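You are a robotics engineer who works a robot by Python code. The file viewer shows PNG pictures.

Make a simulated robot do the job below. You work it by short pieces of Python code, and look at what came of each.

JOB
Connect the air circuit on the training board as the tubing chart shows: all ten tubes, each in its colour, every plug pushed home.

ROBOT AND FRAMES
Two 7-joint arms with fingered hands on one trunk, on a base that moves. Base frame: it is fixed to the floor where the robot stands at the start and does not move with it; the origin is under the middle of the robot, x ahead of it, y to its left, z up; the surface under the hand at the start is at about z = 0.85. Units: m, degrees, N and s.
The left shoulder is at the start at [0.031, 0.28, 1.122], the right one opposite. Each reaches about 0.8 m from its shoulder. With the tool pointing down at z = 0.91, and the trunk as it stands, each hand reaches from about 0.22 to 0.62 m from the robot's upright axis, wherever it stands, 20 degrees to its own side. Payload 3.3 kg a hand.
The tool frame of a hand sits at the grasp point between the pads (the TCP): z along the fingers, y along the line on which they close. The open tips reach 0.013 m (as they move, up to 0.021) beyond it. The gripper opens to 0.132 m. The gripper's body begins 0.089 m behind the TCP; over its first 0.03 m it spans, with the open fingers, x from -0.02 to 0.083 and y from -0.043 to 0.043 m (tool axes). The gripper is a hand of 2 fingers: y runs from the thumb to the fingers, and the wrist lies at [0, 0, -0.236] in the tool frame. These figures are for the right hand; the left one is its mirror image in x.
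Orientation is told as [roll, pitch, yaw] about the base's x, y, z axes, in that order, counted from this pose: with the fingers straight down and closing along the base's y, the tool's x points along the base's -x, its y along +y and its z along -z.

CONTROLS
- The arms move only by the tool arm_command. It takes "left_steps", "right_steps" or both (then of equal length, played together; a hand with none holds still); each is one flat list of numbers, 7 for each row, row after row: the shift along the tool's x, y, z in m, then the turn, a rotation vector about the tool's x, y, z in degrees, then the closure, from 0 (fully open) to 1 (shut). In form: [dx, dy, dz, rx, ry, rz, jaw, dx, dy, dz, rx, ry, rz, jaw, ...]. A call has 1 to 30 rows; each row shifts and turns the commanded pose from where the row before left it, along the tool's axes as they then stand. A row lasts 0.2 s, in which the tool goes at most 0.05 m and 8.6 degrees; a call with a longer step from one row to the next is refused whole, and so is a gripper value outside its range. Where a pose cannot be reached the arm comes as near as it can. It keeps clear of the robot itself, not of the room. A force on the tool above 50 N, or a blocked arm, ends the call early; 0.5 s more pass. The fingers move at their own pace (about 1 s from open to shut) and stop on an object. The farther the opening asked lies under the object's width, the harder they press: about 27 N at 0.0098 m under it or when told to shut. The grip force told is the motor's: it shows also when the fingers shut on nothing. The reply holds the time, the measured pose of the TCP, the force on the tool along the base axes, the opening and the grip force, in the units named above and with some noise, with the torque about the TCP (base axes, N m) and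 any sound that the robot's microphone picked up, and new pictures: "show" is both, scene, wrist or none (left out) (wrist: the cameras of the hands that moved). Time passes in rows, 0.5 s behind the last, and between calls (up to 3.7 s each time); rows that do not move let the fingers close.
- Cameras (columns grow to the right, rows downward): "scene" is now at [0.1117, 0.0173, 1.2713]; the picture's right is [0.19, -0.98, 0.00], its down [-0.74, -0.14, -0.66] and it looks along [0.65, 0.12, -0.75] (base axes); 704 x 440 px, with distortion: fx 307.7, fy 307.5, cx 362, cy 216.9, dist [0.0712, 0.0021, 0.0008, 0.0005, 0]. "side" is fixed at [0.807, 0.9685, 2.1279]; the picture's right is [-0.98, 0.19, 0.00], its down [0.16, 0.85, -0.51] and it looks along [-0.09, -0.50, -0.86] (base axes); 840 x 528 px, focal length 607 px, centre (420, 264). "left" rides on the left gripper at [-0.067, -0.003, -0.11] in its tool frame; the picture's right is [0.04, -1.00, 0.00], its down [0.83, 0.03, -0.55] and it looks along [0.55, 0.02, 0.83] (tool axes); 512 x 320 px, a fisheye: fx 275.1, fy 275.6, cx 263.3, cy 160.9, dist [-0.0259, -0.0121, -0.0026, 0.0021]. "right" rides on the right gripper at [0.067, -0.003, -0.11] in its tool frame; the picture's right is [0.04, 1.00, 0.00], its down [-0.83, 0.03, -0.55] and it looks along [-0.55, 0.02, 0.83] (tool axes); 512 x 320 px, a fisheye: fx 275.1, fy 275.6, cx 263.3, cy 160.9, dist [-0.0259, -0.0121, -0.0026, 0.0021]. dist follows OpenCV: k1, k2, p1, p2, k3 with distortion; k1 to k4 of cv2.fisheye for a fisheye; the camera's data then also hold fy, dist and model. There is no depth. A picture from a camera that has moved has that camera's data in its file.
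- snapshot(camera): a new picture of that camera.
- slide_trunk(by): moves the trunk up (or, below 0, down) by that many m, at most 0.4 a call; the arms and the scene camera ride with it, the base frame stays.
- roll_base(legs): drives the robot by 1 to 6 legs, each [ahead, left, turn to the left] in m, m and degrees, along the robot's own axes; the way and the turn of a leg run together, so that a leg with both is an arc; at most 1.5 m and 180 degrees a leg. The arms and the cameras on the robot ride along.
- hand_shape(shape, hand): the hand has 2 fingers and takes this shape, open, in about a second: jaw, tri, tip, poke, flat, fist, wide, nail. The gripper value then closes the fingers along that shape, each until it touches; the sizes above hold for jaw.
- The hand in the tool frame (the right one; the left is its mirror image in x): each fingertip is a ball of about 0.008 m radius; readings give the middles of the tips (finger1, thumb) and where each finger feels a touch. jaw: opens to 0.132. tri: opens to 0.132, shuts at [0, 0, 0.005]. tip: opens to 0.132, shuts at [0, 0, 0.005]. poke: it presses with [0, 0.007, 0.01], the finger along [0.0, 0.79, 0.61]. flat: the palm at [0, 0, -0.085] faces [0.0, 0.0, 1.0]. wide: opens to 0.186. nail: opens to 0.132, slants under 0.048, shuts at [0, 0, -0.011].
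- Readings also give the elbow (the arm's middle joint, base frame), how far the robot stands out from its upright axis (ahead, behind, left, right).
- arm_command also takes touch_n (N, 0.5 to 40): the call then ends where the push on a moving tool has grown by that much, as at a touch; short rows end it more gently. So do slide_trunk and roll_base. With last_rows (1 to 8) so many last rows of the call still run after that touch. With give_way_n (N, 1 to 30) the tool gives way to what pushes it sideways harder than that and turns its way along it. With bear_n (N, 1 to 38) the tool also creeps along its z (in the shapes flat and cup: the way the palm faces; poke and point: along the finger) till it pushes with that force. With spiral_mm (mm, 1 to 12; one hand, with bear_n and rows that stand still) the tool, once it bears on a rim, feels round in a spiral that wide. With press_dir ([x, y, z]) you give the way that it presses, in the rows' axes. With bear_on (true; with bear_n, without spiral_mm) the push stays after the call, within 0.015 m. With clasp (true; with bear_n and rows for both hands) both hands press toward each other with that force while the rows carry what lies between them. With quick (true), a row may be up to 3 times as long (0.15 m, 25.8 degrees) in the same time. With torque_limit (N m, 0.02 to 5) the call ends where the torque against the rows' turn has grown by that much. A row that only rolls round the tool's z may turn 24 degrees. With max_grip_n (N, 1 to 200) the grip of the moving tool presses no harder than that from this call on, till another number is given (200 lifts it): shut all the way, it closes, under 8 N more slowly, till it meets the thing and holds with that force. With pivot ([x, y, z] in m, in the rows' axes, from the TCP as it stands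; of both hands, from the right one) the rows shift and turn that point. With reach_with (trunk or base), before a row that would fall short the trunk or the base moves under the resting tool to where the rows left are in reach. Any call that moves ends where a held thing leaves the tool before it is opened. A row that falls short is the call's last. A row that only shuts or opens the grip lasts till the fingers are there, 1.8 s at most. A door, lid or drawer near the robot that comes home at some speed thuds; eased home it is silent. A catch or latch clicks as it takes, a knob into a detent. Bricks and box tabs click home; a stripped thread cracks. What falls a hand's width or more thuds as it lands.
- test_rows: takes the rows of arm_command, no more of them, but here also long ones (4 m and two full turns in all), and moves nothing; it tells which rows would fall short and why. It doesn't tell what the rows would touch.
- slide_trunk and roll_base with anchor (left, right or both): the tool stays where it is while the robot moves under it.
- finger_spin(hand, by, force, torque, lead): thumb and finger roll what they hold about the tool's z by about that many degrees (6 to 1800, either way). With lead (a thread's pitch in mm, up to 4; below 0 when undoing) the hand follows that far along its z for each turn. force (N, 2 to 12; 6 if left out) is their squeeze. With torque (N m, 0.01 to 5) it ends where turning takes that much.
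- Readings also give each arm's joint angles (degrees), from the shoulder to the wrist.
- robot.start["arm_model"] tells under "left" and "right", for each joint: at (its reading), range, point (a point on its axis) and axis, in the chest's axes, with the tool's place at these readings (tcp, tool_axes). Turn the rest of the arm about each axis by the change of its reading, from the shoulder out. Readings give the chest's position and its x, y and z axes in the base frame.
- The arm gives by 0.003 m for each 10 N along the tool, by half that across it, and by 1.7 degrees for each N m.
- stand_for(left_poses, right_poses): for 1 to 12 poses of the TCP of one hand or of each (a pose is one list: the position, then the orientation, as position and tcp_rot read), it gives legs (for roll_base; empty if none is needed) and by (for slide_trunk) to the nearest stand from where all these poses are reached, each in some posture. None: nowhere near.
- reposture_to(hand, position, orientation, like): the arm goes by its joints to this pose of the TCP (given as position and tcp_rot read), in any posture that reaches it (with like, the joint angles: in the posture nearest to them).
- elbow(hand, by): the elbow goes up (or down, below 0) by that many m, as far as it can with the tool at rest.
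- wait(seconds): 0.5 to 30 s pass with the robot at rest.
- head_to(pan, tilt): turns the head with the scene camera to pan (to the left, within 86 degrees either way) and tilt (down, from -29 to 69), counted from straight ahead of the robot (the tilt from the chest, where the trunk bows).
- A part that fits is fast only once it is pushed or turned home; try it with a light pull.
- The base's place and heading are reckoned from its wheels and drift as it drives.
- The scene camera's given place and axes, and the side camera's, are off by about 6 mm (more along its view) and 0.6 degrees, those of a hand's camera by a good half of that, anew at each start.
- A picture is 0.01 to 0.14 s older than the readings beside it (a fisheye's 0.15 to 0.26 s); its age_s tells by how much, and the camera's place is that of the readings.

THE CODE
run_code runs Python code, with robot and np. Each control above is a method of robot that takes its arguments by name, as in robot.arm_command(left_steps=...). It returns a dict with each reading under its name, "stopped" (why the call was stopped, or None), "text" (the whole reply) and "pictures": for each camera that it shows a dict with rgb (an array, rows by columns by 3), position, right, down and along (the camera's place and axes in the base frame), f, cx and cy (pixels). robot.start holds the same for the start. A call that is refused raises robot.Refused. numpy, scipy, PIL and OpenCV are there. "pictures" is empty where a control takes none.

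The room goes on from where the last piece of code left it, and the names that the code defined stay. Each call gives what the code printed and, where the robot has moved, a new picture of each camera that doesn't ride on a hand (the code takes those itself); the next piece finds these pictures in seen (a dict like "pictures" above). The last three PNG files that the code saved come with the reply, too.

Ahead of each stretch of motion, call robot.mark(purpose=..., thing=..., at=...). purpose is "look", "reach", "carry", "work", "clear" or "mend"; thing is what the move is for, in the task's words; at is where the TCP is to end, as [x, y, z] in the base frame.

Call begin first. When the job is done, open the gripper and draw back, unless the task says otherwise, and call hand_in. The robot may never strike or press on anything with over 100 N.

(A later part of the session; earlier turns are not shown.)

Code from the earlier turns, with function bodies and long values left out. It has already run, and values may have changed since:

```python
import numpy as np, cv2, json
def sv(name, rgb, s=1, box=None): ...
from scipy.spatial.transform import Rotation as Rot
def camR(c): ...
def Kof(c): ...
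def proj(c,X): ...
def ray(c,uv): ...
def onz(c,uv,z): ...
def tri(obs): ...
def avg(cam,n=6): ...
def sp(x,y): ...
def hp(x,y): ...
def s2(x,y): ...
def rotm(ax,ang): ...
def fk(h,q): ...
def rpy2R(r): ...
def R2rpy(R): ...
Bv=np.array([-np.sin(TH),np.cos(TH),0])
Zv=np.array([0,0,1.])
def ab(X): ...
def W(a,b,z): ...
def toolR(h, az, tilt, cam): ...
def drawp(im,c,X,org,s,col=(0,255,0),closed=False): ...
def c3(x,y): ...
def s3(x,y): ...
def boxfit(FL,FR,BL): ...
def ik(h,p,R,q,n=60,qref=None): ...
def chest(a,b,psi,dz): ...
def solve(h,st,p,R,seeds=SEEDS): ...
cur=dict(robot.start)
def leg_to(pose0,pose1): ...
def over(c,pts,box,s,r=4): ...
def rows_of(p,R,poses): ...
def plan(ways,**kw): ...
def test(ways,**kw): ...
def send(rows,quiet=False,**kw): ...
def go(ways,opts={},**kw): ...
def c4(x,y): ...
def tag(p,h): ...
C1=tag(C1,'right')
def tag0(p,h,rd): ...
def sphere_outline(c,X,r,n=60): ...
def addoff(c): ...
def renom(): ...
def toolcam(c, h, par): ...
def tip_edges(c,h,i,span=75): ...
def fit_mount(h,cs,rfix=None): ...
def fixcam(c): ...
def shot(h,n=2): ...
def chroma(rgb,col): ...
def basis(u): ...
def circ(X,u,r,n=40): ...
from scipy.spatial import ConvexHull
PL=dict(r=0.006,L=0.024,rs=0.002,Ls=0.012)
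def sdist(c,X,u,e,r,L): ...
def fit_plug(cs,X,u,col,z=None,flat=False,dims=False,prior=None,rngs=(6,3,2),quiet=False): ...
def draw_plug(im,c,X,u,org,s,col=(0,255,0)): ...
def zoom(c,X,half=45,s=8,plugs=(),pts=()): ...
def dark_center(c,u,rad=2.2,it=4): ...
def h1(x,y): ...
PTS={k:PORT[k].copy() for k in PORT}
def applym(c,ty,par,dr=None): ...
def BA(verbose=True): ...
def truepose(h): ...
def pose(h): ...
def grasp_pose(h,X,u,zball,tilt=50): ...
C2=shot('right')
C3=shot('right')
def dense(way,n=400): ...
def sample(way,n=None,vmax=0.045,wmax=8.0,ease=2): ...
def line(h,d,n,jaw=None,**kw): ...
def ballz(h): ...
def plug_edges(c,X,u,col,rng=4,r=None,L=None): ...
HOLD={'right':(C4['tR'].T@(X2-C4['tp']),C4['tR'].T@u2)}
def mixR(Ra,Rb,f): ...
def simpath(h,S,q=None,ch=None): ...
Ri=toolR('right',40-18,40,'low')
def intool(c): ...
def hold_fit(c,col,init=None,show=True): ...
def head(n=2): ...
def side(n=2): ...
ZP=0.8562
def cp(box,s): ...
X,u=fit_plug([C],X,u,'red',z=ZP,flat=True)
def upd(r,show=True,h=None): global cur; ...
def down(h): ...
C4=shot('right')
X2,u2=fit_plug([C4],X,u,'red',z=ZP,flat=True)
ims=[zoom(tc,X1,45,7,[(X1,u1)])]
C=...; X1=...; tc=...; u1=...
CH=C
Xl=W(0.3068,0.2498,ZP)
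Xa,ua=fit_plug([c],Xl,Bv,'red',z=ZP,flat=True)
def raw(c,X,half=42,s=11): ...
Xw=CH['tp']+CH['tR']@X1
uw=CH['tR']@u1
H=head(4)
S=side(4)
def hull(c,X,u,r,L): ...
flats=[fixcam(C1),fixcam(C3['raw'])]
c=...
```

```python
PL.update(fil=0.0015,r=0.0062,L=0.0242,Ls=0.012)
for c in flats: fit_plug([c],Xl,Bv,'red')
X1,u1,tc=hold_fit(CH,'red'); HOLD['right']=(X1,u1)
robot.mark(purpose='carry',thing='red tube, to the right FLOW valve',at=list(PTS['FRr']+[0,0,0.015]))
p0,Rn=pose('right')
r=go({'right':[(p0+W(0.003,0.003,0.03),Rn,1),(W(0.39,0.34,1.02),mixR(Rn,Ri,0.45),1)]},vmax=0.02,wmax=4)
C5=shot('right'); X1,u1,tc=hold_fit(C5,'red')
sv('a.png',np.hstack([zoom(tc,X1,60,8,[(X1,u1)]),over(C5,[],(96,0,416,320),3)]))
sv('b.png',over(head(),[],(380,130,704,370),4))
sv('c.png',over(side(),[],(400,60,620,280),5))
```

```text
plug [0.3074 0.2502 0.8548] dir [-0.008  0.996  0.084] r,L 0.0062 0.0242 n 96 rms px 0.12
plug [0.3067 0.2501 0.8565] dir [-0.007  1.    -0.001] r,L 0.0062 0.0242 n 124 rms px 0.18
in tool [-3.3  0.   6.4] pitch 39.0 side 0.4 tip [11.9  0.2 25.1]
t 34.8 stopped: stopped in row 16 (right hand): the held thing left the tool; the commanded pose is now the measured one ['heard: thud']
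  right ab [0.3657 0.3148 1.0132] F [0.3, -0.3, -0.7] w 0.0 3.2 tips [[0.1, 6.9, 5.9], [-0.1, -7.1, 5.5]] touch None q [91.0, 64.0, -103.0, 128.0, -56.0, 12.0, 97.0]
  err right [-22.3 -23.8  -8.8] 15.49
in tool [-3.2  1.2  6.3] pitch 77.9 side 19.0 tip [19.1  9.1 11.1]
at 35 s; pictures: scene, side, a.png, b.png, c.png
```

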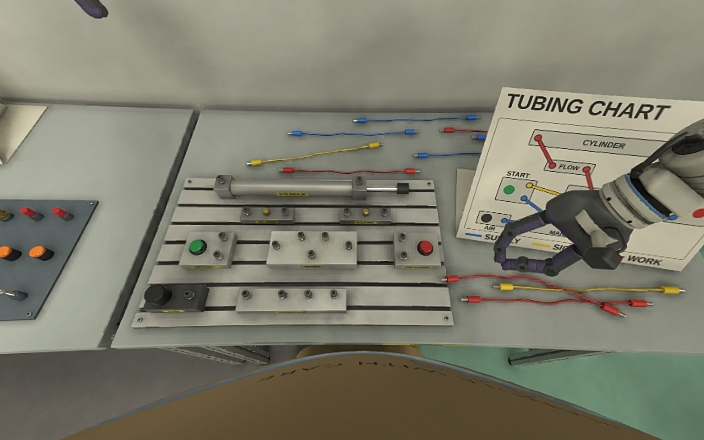

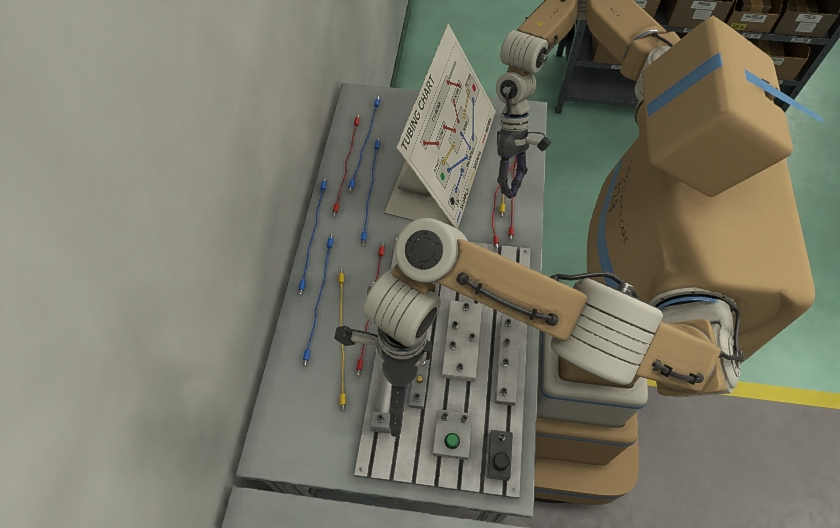

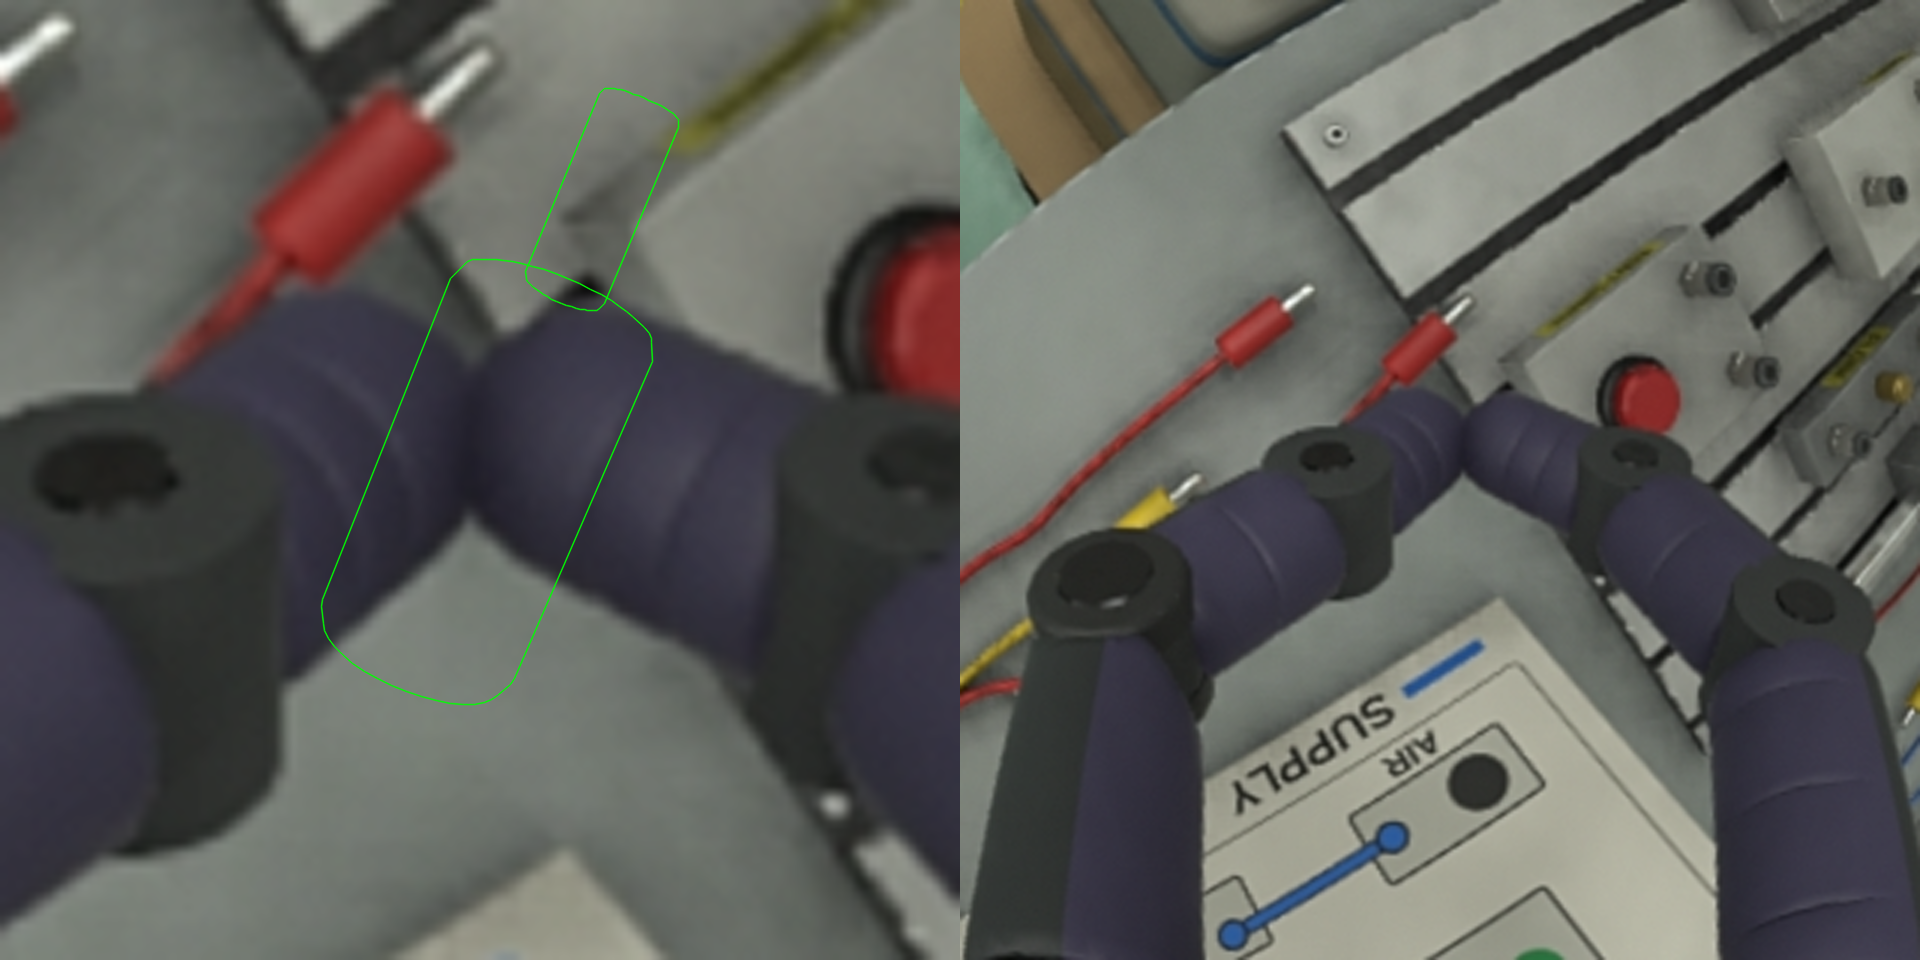

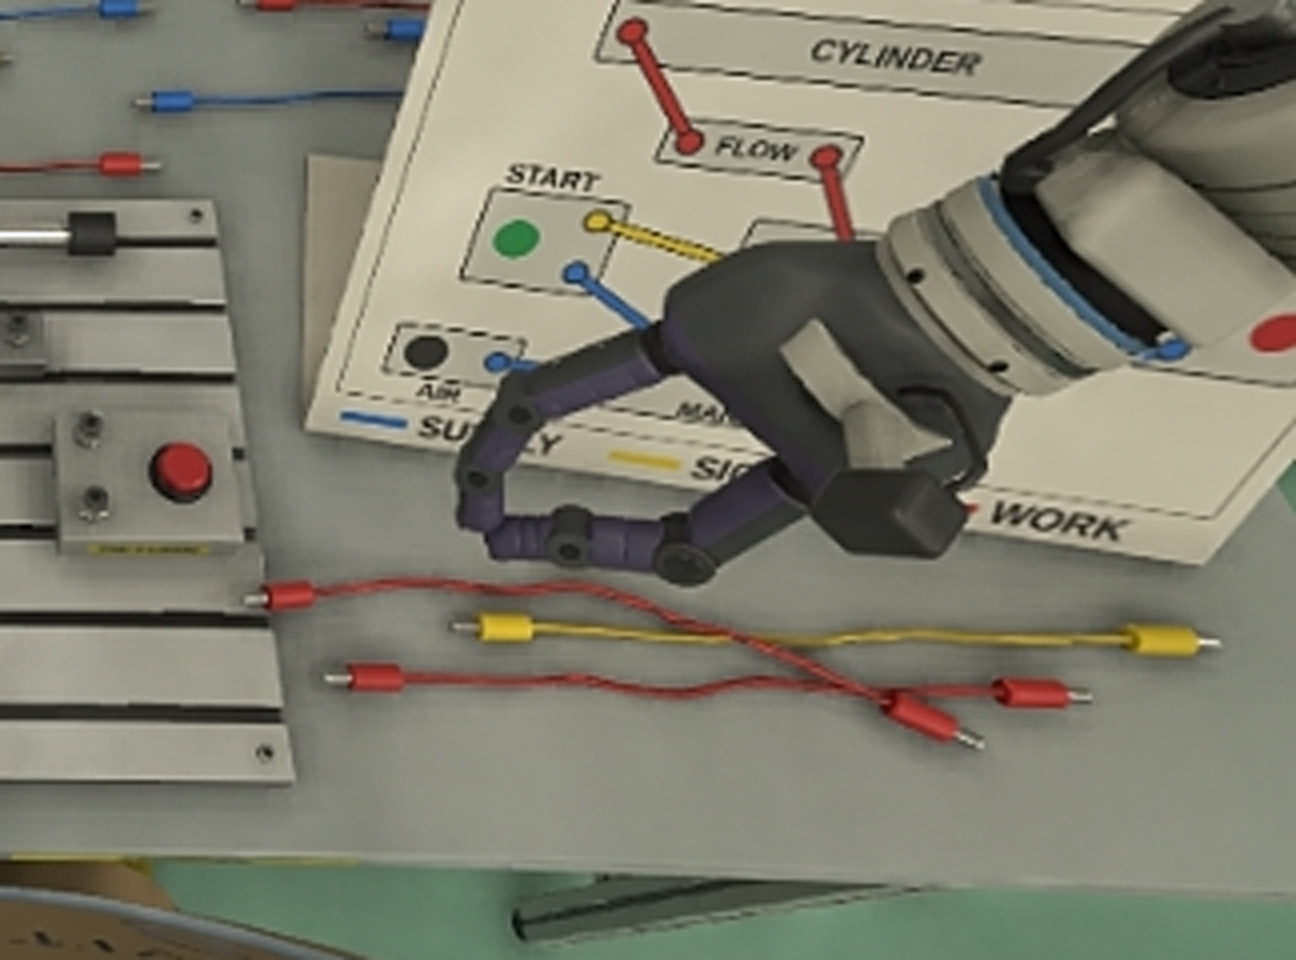

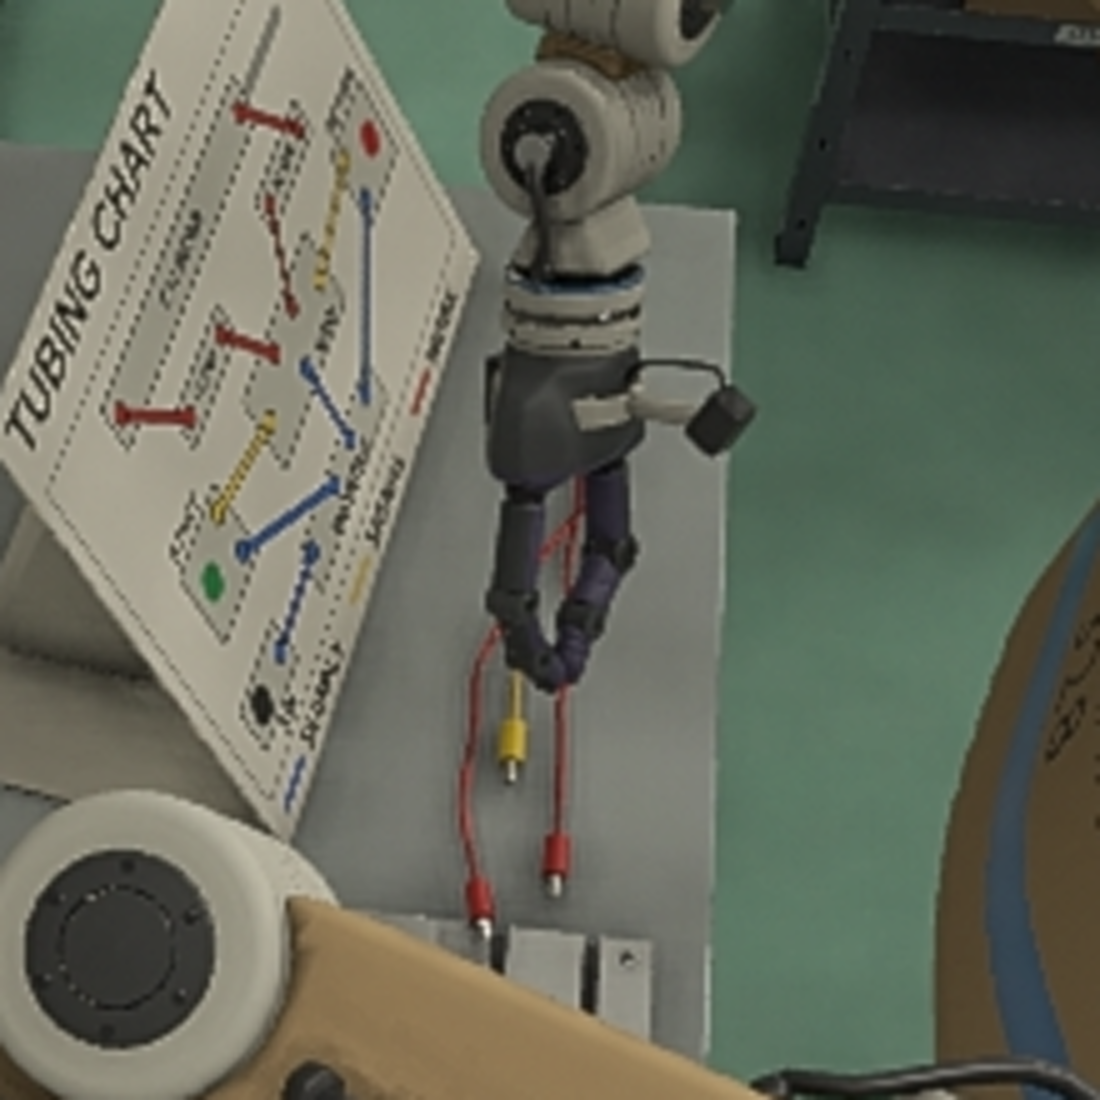

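```python
H=head(3); S=side(3)
f=cp((380,130),4); X=onz(H,f(290,595),0.864)[0]; u=onz(H,f(250,599),0.867)[0]-X
X,u=fit_plug([H,S,C5],X,u,'red',rngs=(4,3,2))
X_,u_=fit_plug([C5],X,u,'red')
sv('a.png',np.hstack([zoom(H,X,25,12,[(X,u)]),zoom(S,X,25,12,[(X,u)]),zoom(C5,X,50,6,[(X,u)])]))
for q in [(1283/1-960,132),(1410-960,297)]: print(ab(onz(C5,cp((96,0),3)(*q),0.860)))
```

```text
plug [0.3834 0.3576 0.8691] dir [-0.258  0.734  0.628] r,L 0.0062 0.0242 n 104 rms px 0.38
plug [0.385  0.3596 0.8623] dir [-0.255  0.758  0.6  ] r,L 0.0062 0.0242 n 59 rms px 0.1
[[0.2999 0.3646 0.86  ]]
[[0.3696 0.3681 0.86  ]]
at 35 s; pictures: a.png
```

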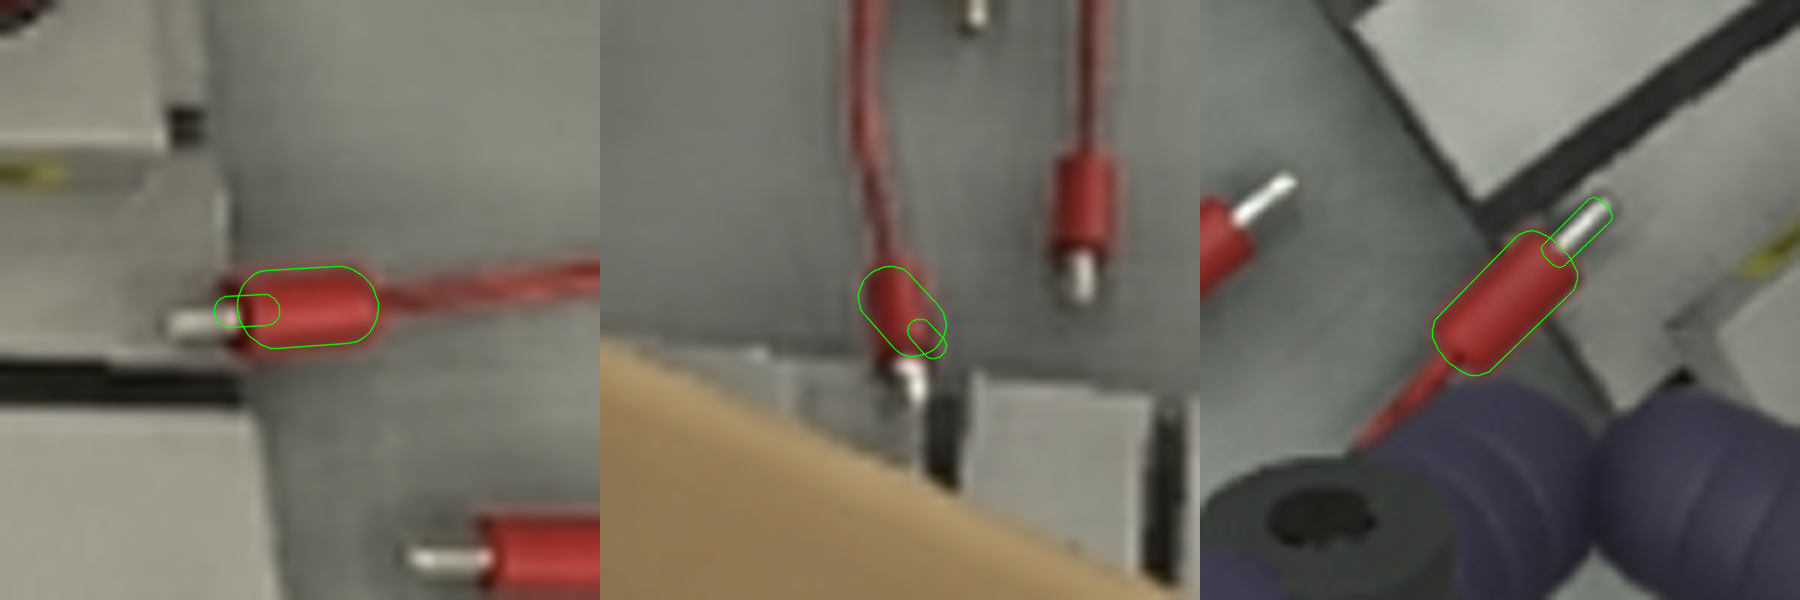

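```python
def zinv(c,X,half,s):
    q=proj(c,X)[0].round().astype(int); H_,W_=c['rgb'].shape[:2]
    x0=int(np.clip(q[0]-half,0,W_-2*half)); y0=int(np.clip(q[1]-half,0,H_-2*half)); return cp((x0,y0),s)
fH,fS,fC=zinv(H,X,25,12),zinv(S,X,25,12),zinv(C5,X,50,6)
tip,e=tri([(H,fH(168,325)),(S,fS(317,403)),(C5,fC(408,201))]); print(ab(tip),e)
rear,e=tri([(H,fH(378,305)),(S,fS(290,268)),(C5,fC(257,360))]); print(ab(rear),e,np.linalg.norm(tip-rear),ab(tip-rear)/np.linalg.norm(tip-rear))
u=(tip-rear)/np.linalg.norm(tip-rear); X=rear+u*0.012
```

```text
[0.3791 0.3812 0.8721] [array([ 0.1, -0.2]), array([-0.1,  0. ]), array([-0.2, -0.5])]
[0.3859 0.3459 0.8668] [array([-0.3, -0.6]), array([ 0.2, -0. ]), array([-0.9, -0.3])] 0.03634487346887964 [-0.1848  0.9718  0.1468]
at 35 s; pictures: none, as the robot has not moved
```

```python
CMD={}
_send=send
def send(rows,quiet=False,**kw):
    for h in rows:
        if h not in CMD: CMD[h]=pose(h)
    r=_send(rows,quiet,**kw)
    for h in rows:
        if r['stopped'] or 'bear_n' in kw: CMD.pop(h,None); continue
        p,R=CMD[h]
        for w in rows[h]: p=p+R@w[:3]; R=R@Rot.from_rotvec(np.radians(w[3:6])).as_matrix()
        CMD[h]=(p,R); pm,Rm=pose(h)
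        if not quiet: print('   meas-cmd',h,(ab(pm-p)*1000).round(1),np.degrees(Rot.from_matrix(Rm@R.T).as_rotvec()).round(2))
    return r
def gpose(h,X,u,alpha=40,n=None,along=0.0,delta=0.0):
    n=-Zv if n is None else np.asarray(n,float); n=n-(n@u)*u; n/=np.linalg.norm(n); al=np.radians(alpha)
    z=np.cos(al)*u+np.sin(al)*n; c=np.sin(al)*u-np.cos(al)*n; x=c if h=='right' else -c
    R=np.c_[x,np.cross(z,x),z]; return X+along*u-delta*n-R@np.array([0,-0.0005,0.0052]),R
pg,Rg=gpose('right',X,u,40,along=-0.001)
robot.mark(purpose='mend',thing='plug of the red tube that slipped',at=list(pg))
r=go({'right':[(pg+[0,0,0.03]-0.012*u,Rg,0.8)]})
C=shot('right'); Xb,ub=fit_plug([C,C5],X,u,'red',prior=lambda x,v:(v-u)/0.02)
sv('a.png',np.hstack([zoom(C,X,60,8,[(Xb,ub)]),over(C,[],(96,0,416,320),3)]))
```

```text
t 37.3 stopped: None []
  right ab [0.388  0.3393 0.8997] F [0.3, 0.2, 0.2] w 0.0254 0.1 tips [[-0.1, 21.5, 4.7], [0.0, -21.9, 4.1]] touch None q [58.0, 55.0, -101.0, 87.0, -30.0, 39.0, 112.0]
   meas-cmd right [0.4 1.3 0.7] [ 0.27 -0.37 -0.04]
  err right [0.4 1.3 0.7] 0.46
plug [0.384  0.3594 0.8669] dir [-0.156  0.977  0.145] r,L 0.0062 0.0242 n 165 rms px 0.31
at 37 s; pictures: scene, side, a.png
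```

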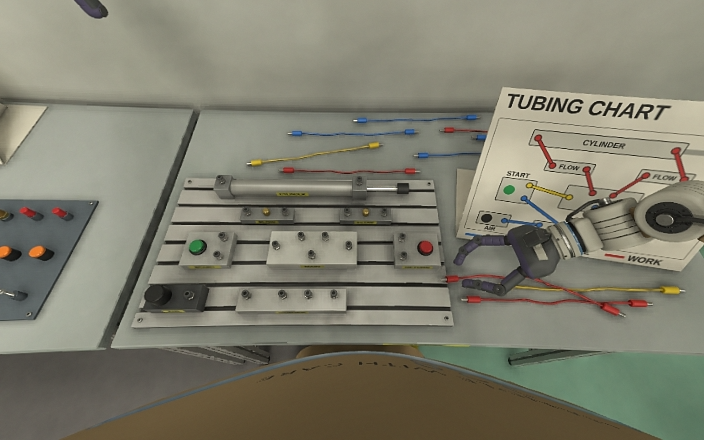

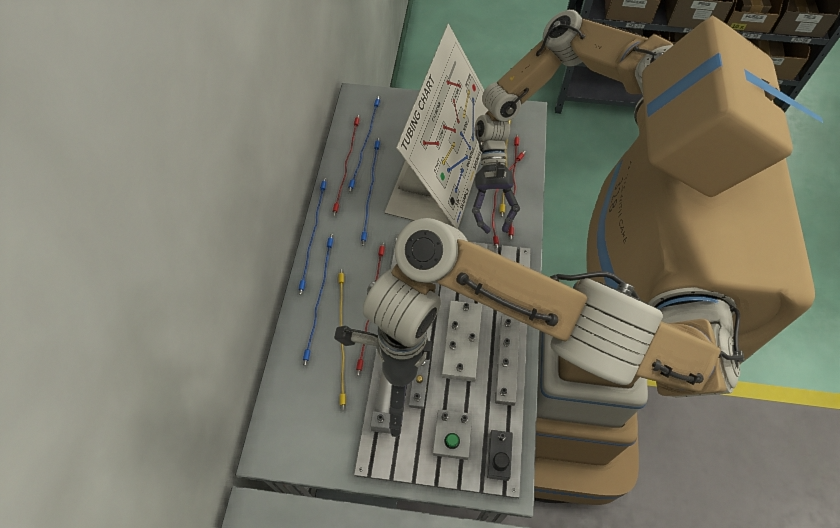

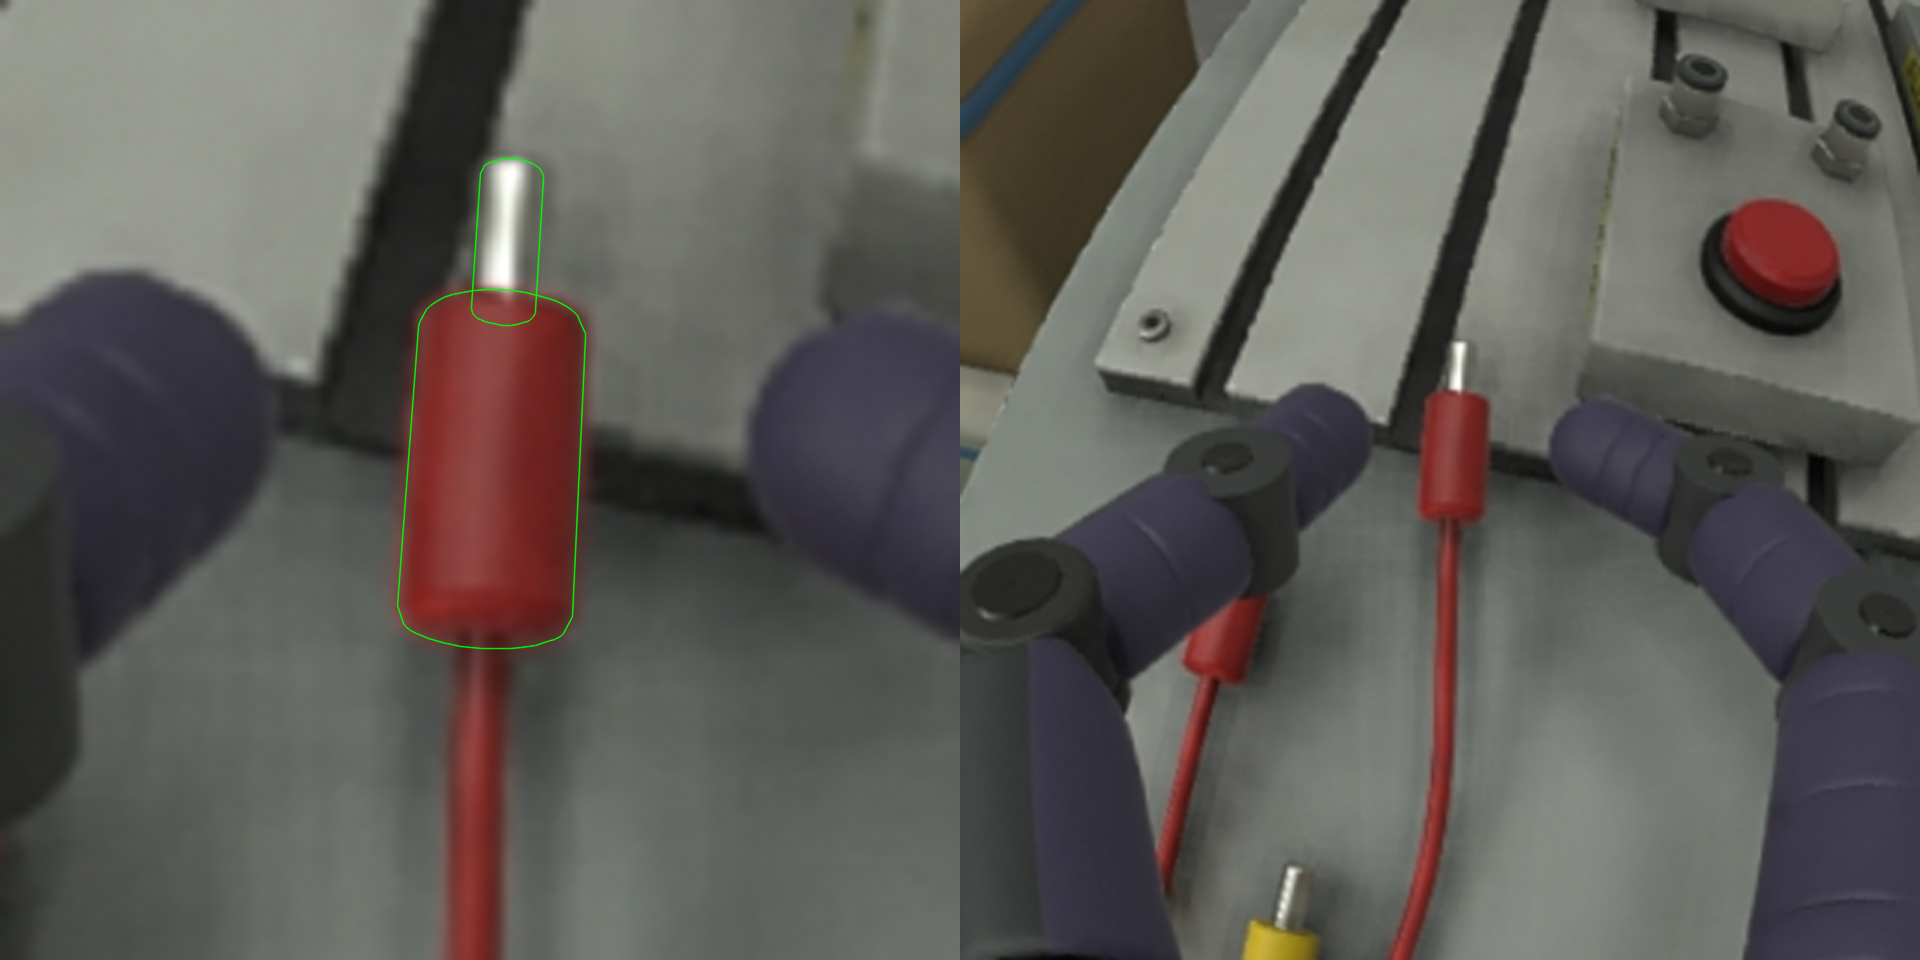

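```python
X,u=Xb,ub
pg,Rg=gpose('right',X,u,40,along=-0.003,delta=-0.0003)
r=go({'right':[(pg+[0,0,0.01]-0.003*u,Rg,0.8),(pg,Rg,0.8)]},vmax=0.015); print(ballz('right'))
```

```text
t 39.2 stopped: None []
  right ab [0.3841 0.3488 0.869 ] F [-0.1, -1.1, 0.0] w 0.0255 0.0 tips [[-0.1, 21.5, 4.7], [0.0, -21.9, 4.1]] touch None q [53.0, 51.0, -101.0, 83.0, -28.0, 38.0, 112.0]
   meas-cmd right [-0.7 -3.4 -1.3] [ 0.5  -0.19  0.06]
  err right [-1.3 -4.9 -2.1] 0.32
[[0.4049 0.3546 0.8642]
 [0.3622 0.3473 0.8648]]
at 39 s; pictures: scene, side
```

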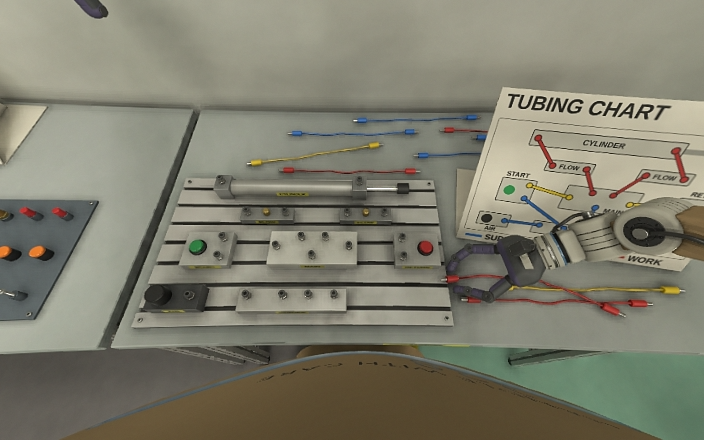

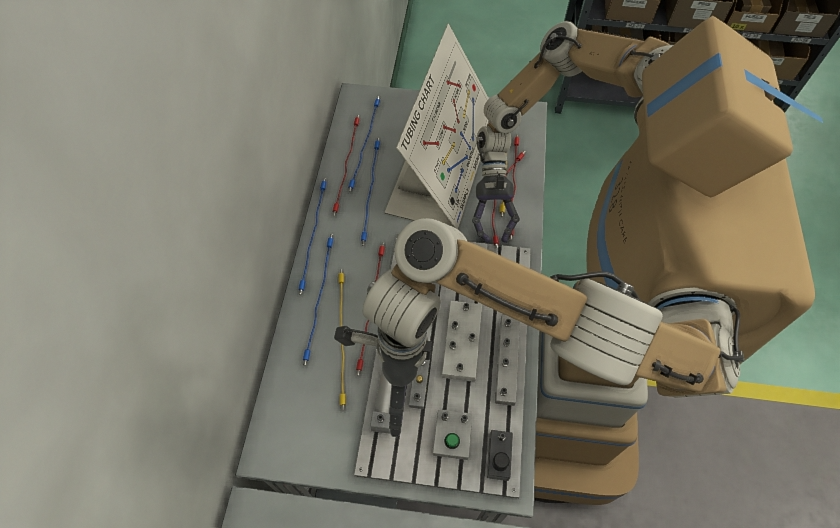

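```python
for i in range(2):
    r=upd(robot.wait(seconds=0.5),h='right'); print((ab(pose('right')[0]-pg)*1000).round(1),cur['chest position'],cur['chest axes'][2])
C=shot('right'); Xb,ub=fit_plug([C],X,u,'red',prior=lambda x,v:np.r_[(v-u)/0.02,(x[2]-X[2])/0.0005])
sv('a.png',np.hstack([zoom(C,X,60,8,[(Xb,ub)],C['tp']+C['tips']@C['tR'].T),over(C,[],(96,0,416,320),3)]))
```

```text
t 39.7 stopped: None []
  right ab [0.384  0.3489 0.8689] F [0.3, 0.6, 0.0] w 0.0255 0.0 tips [[-0.1, 21.5, 4.7], [0.0, -21.9, 4.1]] touch None q [53.0, 51.0, -101.0, 83.0, -28.0, 38.0, 112.0]
[-1.4 -4.8 -2.1] [0.2631, 0.4752, 1.3223] [0.0075, -0.003, 1.0]
t 40.2 stopped: None []
  right ab [0.384  0.3489 0.8689] F [-0.3, 0.8, 0.6] w 0.0255 0.0 tips [[-0.1, 21.5, 4.7], [0.0, -21.9, 4.1]] touch None q [53.0, 51.0, -101.0, 83.0, -28.0, 38.0, 112.0]
[-1.3 -4.8 -2.1] [0.2631, 0.4752, 1.3223] [0.0075, -0.003, 1.0]
plug [0.383  0.356  0.8659] dir [-0.164  0.976  0.143] r,L 0.0062 0.0242 n 129 rms px 0.18
at 40 s; pictures: scene, side, a.png
```

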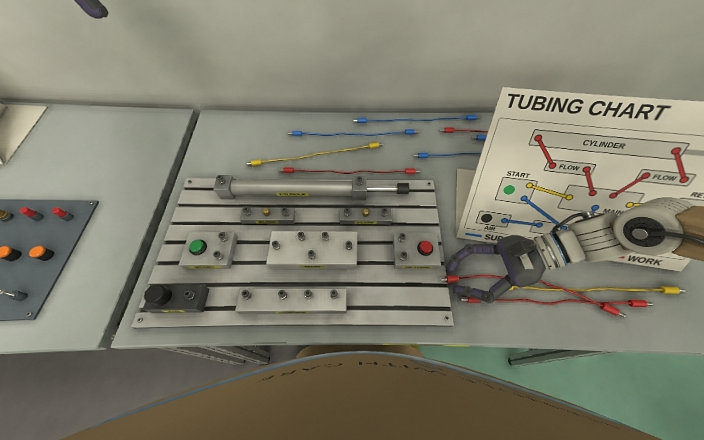

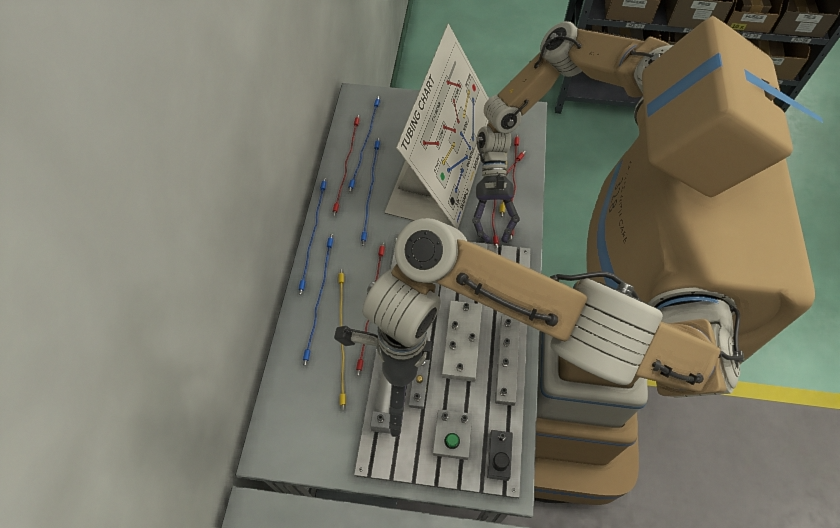

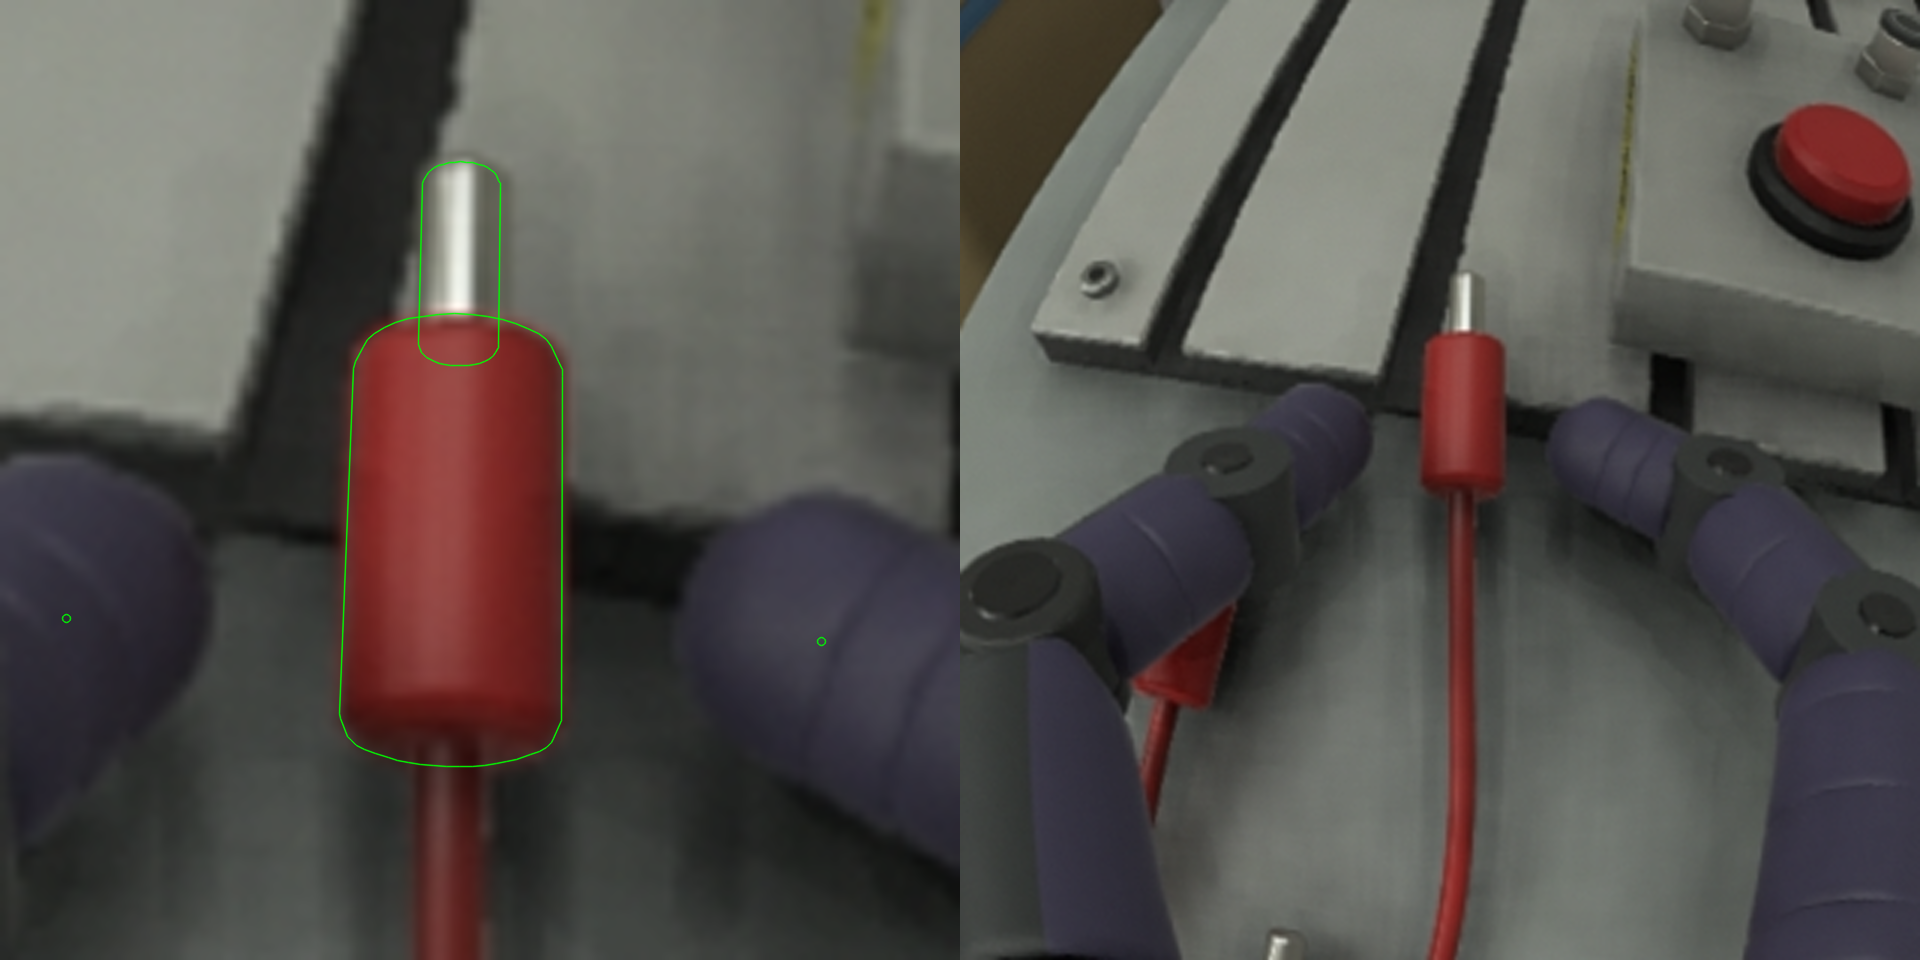

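```python
r=line('right',0.003*ub+W(0,0,0.0005),1)
r=send({'right':np.array([[0,0,0,0,0,0,1.0]]*4)},max_grip_n=10)
C=shot('right'); HOLD['right']=(np.array([0.001,0,0.007]),np.array([0.643,0,0.766])); X1,u1,tc=hold_fit(C,'red'); HOLD['right']=(X1,u1)
def delta(h,X1,u1):
    b=np.array(cur[h+'_fingertips']).mean(0); d=X1-b; n=np.cross(u1,[0,1,0]); n*=np.sign(n[2]); return round(d@n*1000,1),round(-d@u1*1000,1)
print('delta, along',delta('right',X1,u1))
sv('a.png',zoom(tc,X1,60,8,[(X1,u1)],C['tips']))
```

```text
t 40.7 stopped: None []
  right ab [0.385  0.3509 0.8688] F [-0.9, -1.4, 0.8] w 0.0263 0.0 tips [[-0.1, 21.5, 4.7], [0.0, -21.9, 4.1]] touch [[-0.0003, 0.0194, 0.0142], None] q [53.0, 51.0, -100.0, 83.0, -28.0, 38.0, 112.0]
   meas-cmd right [ 0.5 -3.9  0.5] [ 0.4  -0.1   0.11]
t 42.5 stopped: None []
  right ab [0.3842 0.3507 0.8699] F [0.2, -0.3, 0.2] w 0.0104 9.4 tips [[0.3, 13.2, 5.9], [0.0, -11.3, 4.0]] touch [[-0.0005, 0.0068, 0.0047], [0.0001, -0.0056, 0.0048]] q [53.0, 51.0, -100.0, 83.0, -28.0, 38.0, 112.0]
   meas-cmd right [ 1.1 -3.3 -0. ] [ 0.56 -0.12  0.06]
in tool [1.7 0.8 6.3] pitch 41.2 side -1.0 tip [17.6  0.4 24.5]
delta, along (np.float64(-0.3), np.float64(-2.1))
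at 43 s; pictures: scene, side, a.png
```

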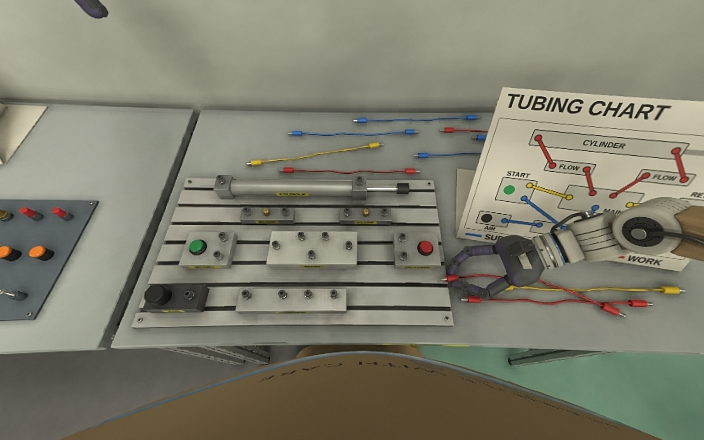

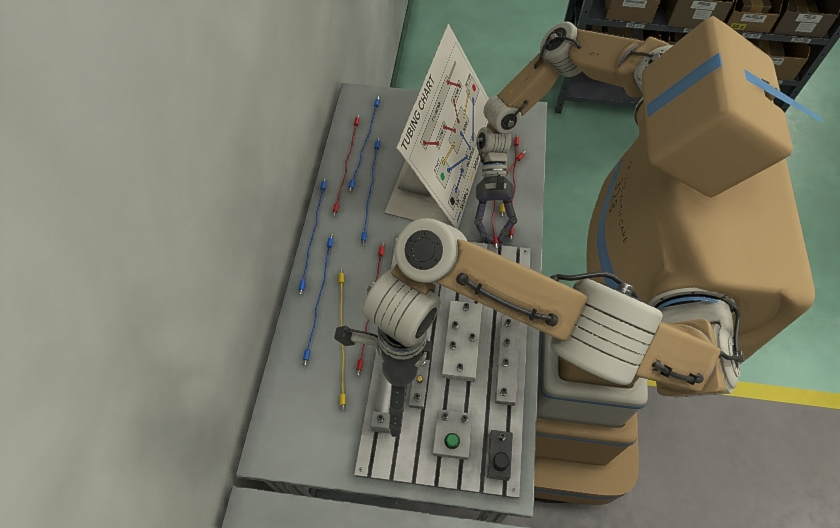

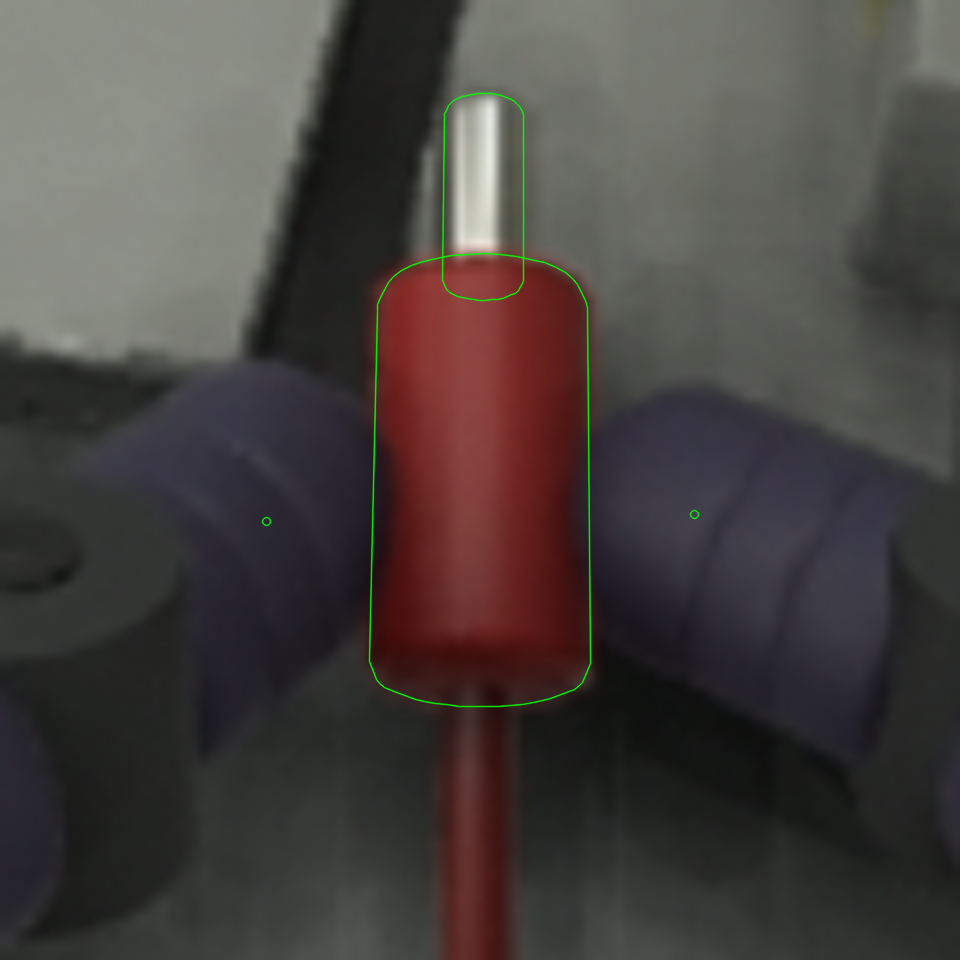

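```python
robot.mark(purpose='carry',thing='red tube, to the right FLOW valve',at=list(PTS['FRr']+[0,0,0.015]))
p0,Rn=pose('right'); ims=[]; ims2=[]
for wp in ([(p0+W(0,0,0.03),Rn,1),(W(0.39,0.36,0.96),mixR(Rn,Ri,0.15),1)],[(W(0.41,0.38,1.03),mixR(Rn,Ri,0.45),1)]):
    r=go({'right':wp},vmax=0.03,wmax=6)
    C=shot('right'); X1,u1,tc=hold_fit(C,'red'); print('delta, along',delta('right',X1,u1))
    ims.append(np.hstack([zoom(tc,HOLD['right'][0],60,5,[(X1,u1)],C['tips']),over(C,[],(106,10,406,310),2)]))
    ims2.append(np.hstack([over(head(),[],(420,170,680,340),3),over(side(),[],(440,100,610,270),3)]))
    if r['stopped']: break
sv('a.png',np.vstack(ims)); sv('b.png',np.vstack(ims2))
```

```text
t 44.4 stopped: None []
  right ab [0.3865 0.3625 0.9603] F [-0.2, 0.6, 0.2] w 0.0104 9.9 tips [[0.3, 13.2, 5.9], [-0.2, -12.0, 5.1]] touch [[0.0004, 0.0069, 0.0051], [-0.0006, -0.0063, 0.0044]] q [71.0, 59.0, -100.0, 108.0, -38.0, 23.0, 109.0]
   meas-cmd right [-0.6 -1.7  0.6] [ 0.33 -0.1  -0.01]
  err right [-1.8  2.5  0.6] 0.24
in tool [1.  0.9 7.8] pitch 41.1 side -0.7 tip [16.9  0.6 26. ]
delta, along (np.float64(0.8), np.float64(-2.4))
t 47.1 stopped: None []
  right ab [0.4103 0.3811 1.0309] F [0.3, -0.2, -0.5] w 0.0101 9.7 tips [[0.3, 13.2, 5.9], [-0.2, -12.0, 5.1]] touch [[-0.0002, 0.0076, 0.0057], [0.0003, -0.0062, 0.0043]] q [91.0, 54.0, -99.0, 125.0, -52.0, 7.0, 96.0]
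   meas-cmd right [-1.7 -2.1  0.1] [ 0.26 -0.32 -0.12]
  err right [-1.   0.1 -0.8] 0.23
in tool [1.1 0.8 8. ] pitch 48.2 side 0.9 tip [19.   1.2 24.1]
delta, along (np.float64(1.2), np.float64(-2.4))
at 48 s; pictures: scene, side, a.png, b.png
```

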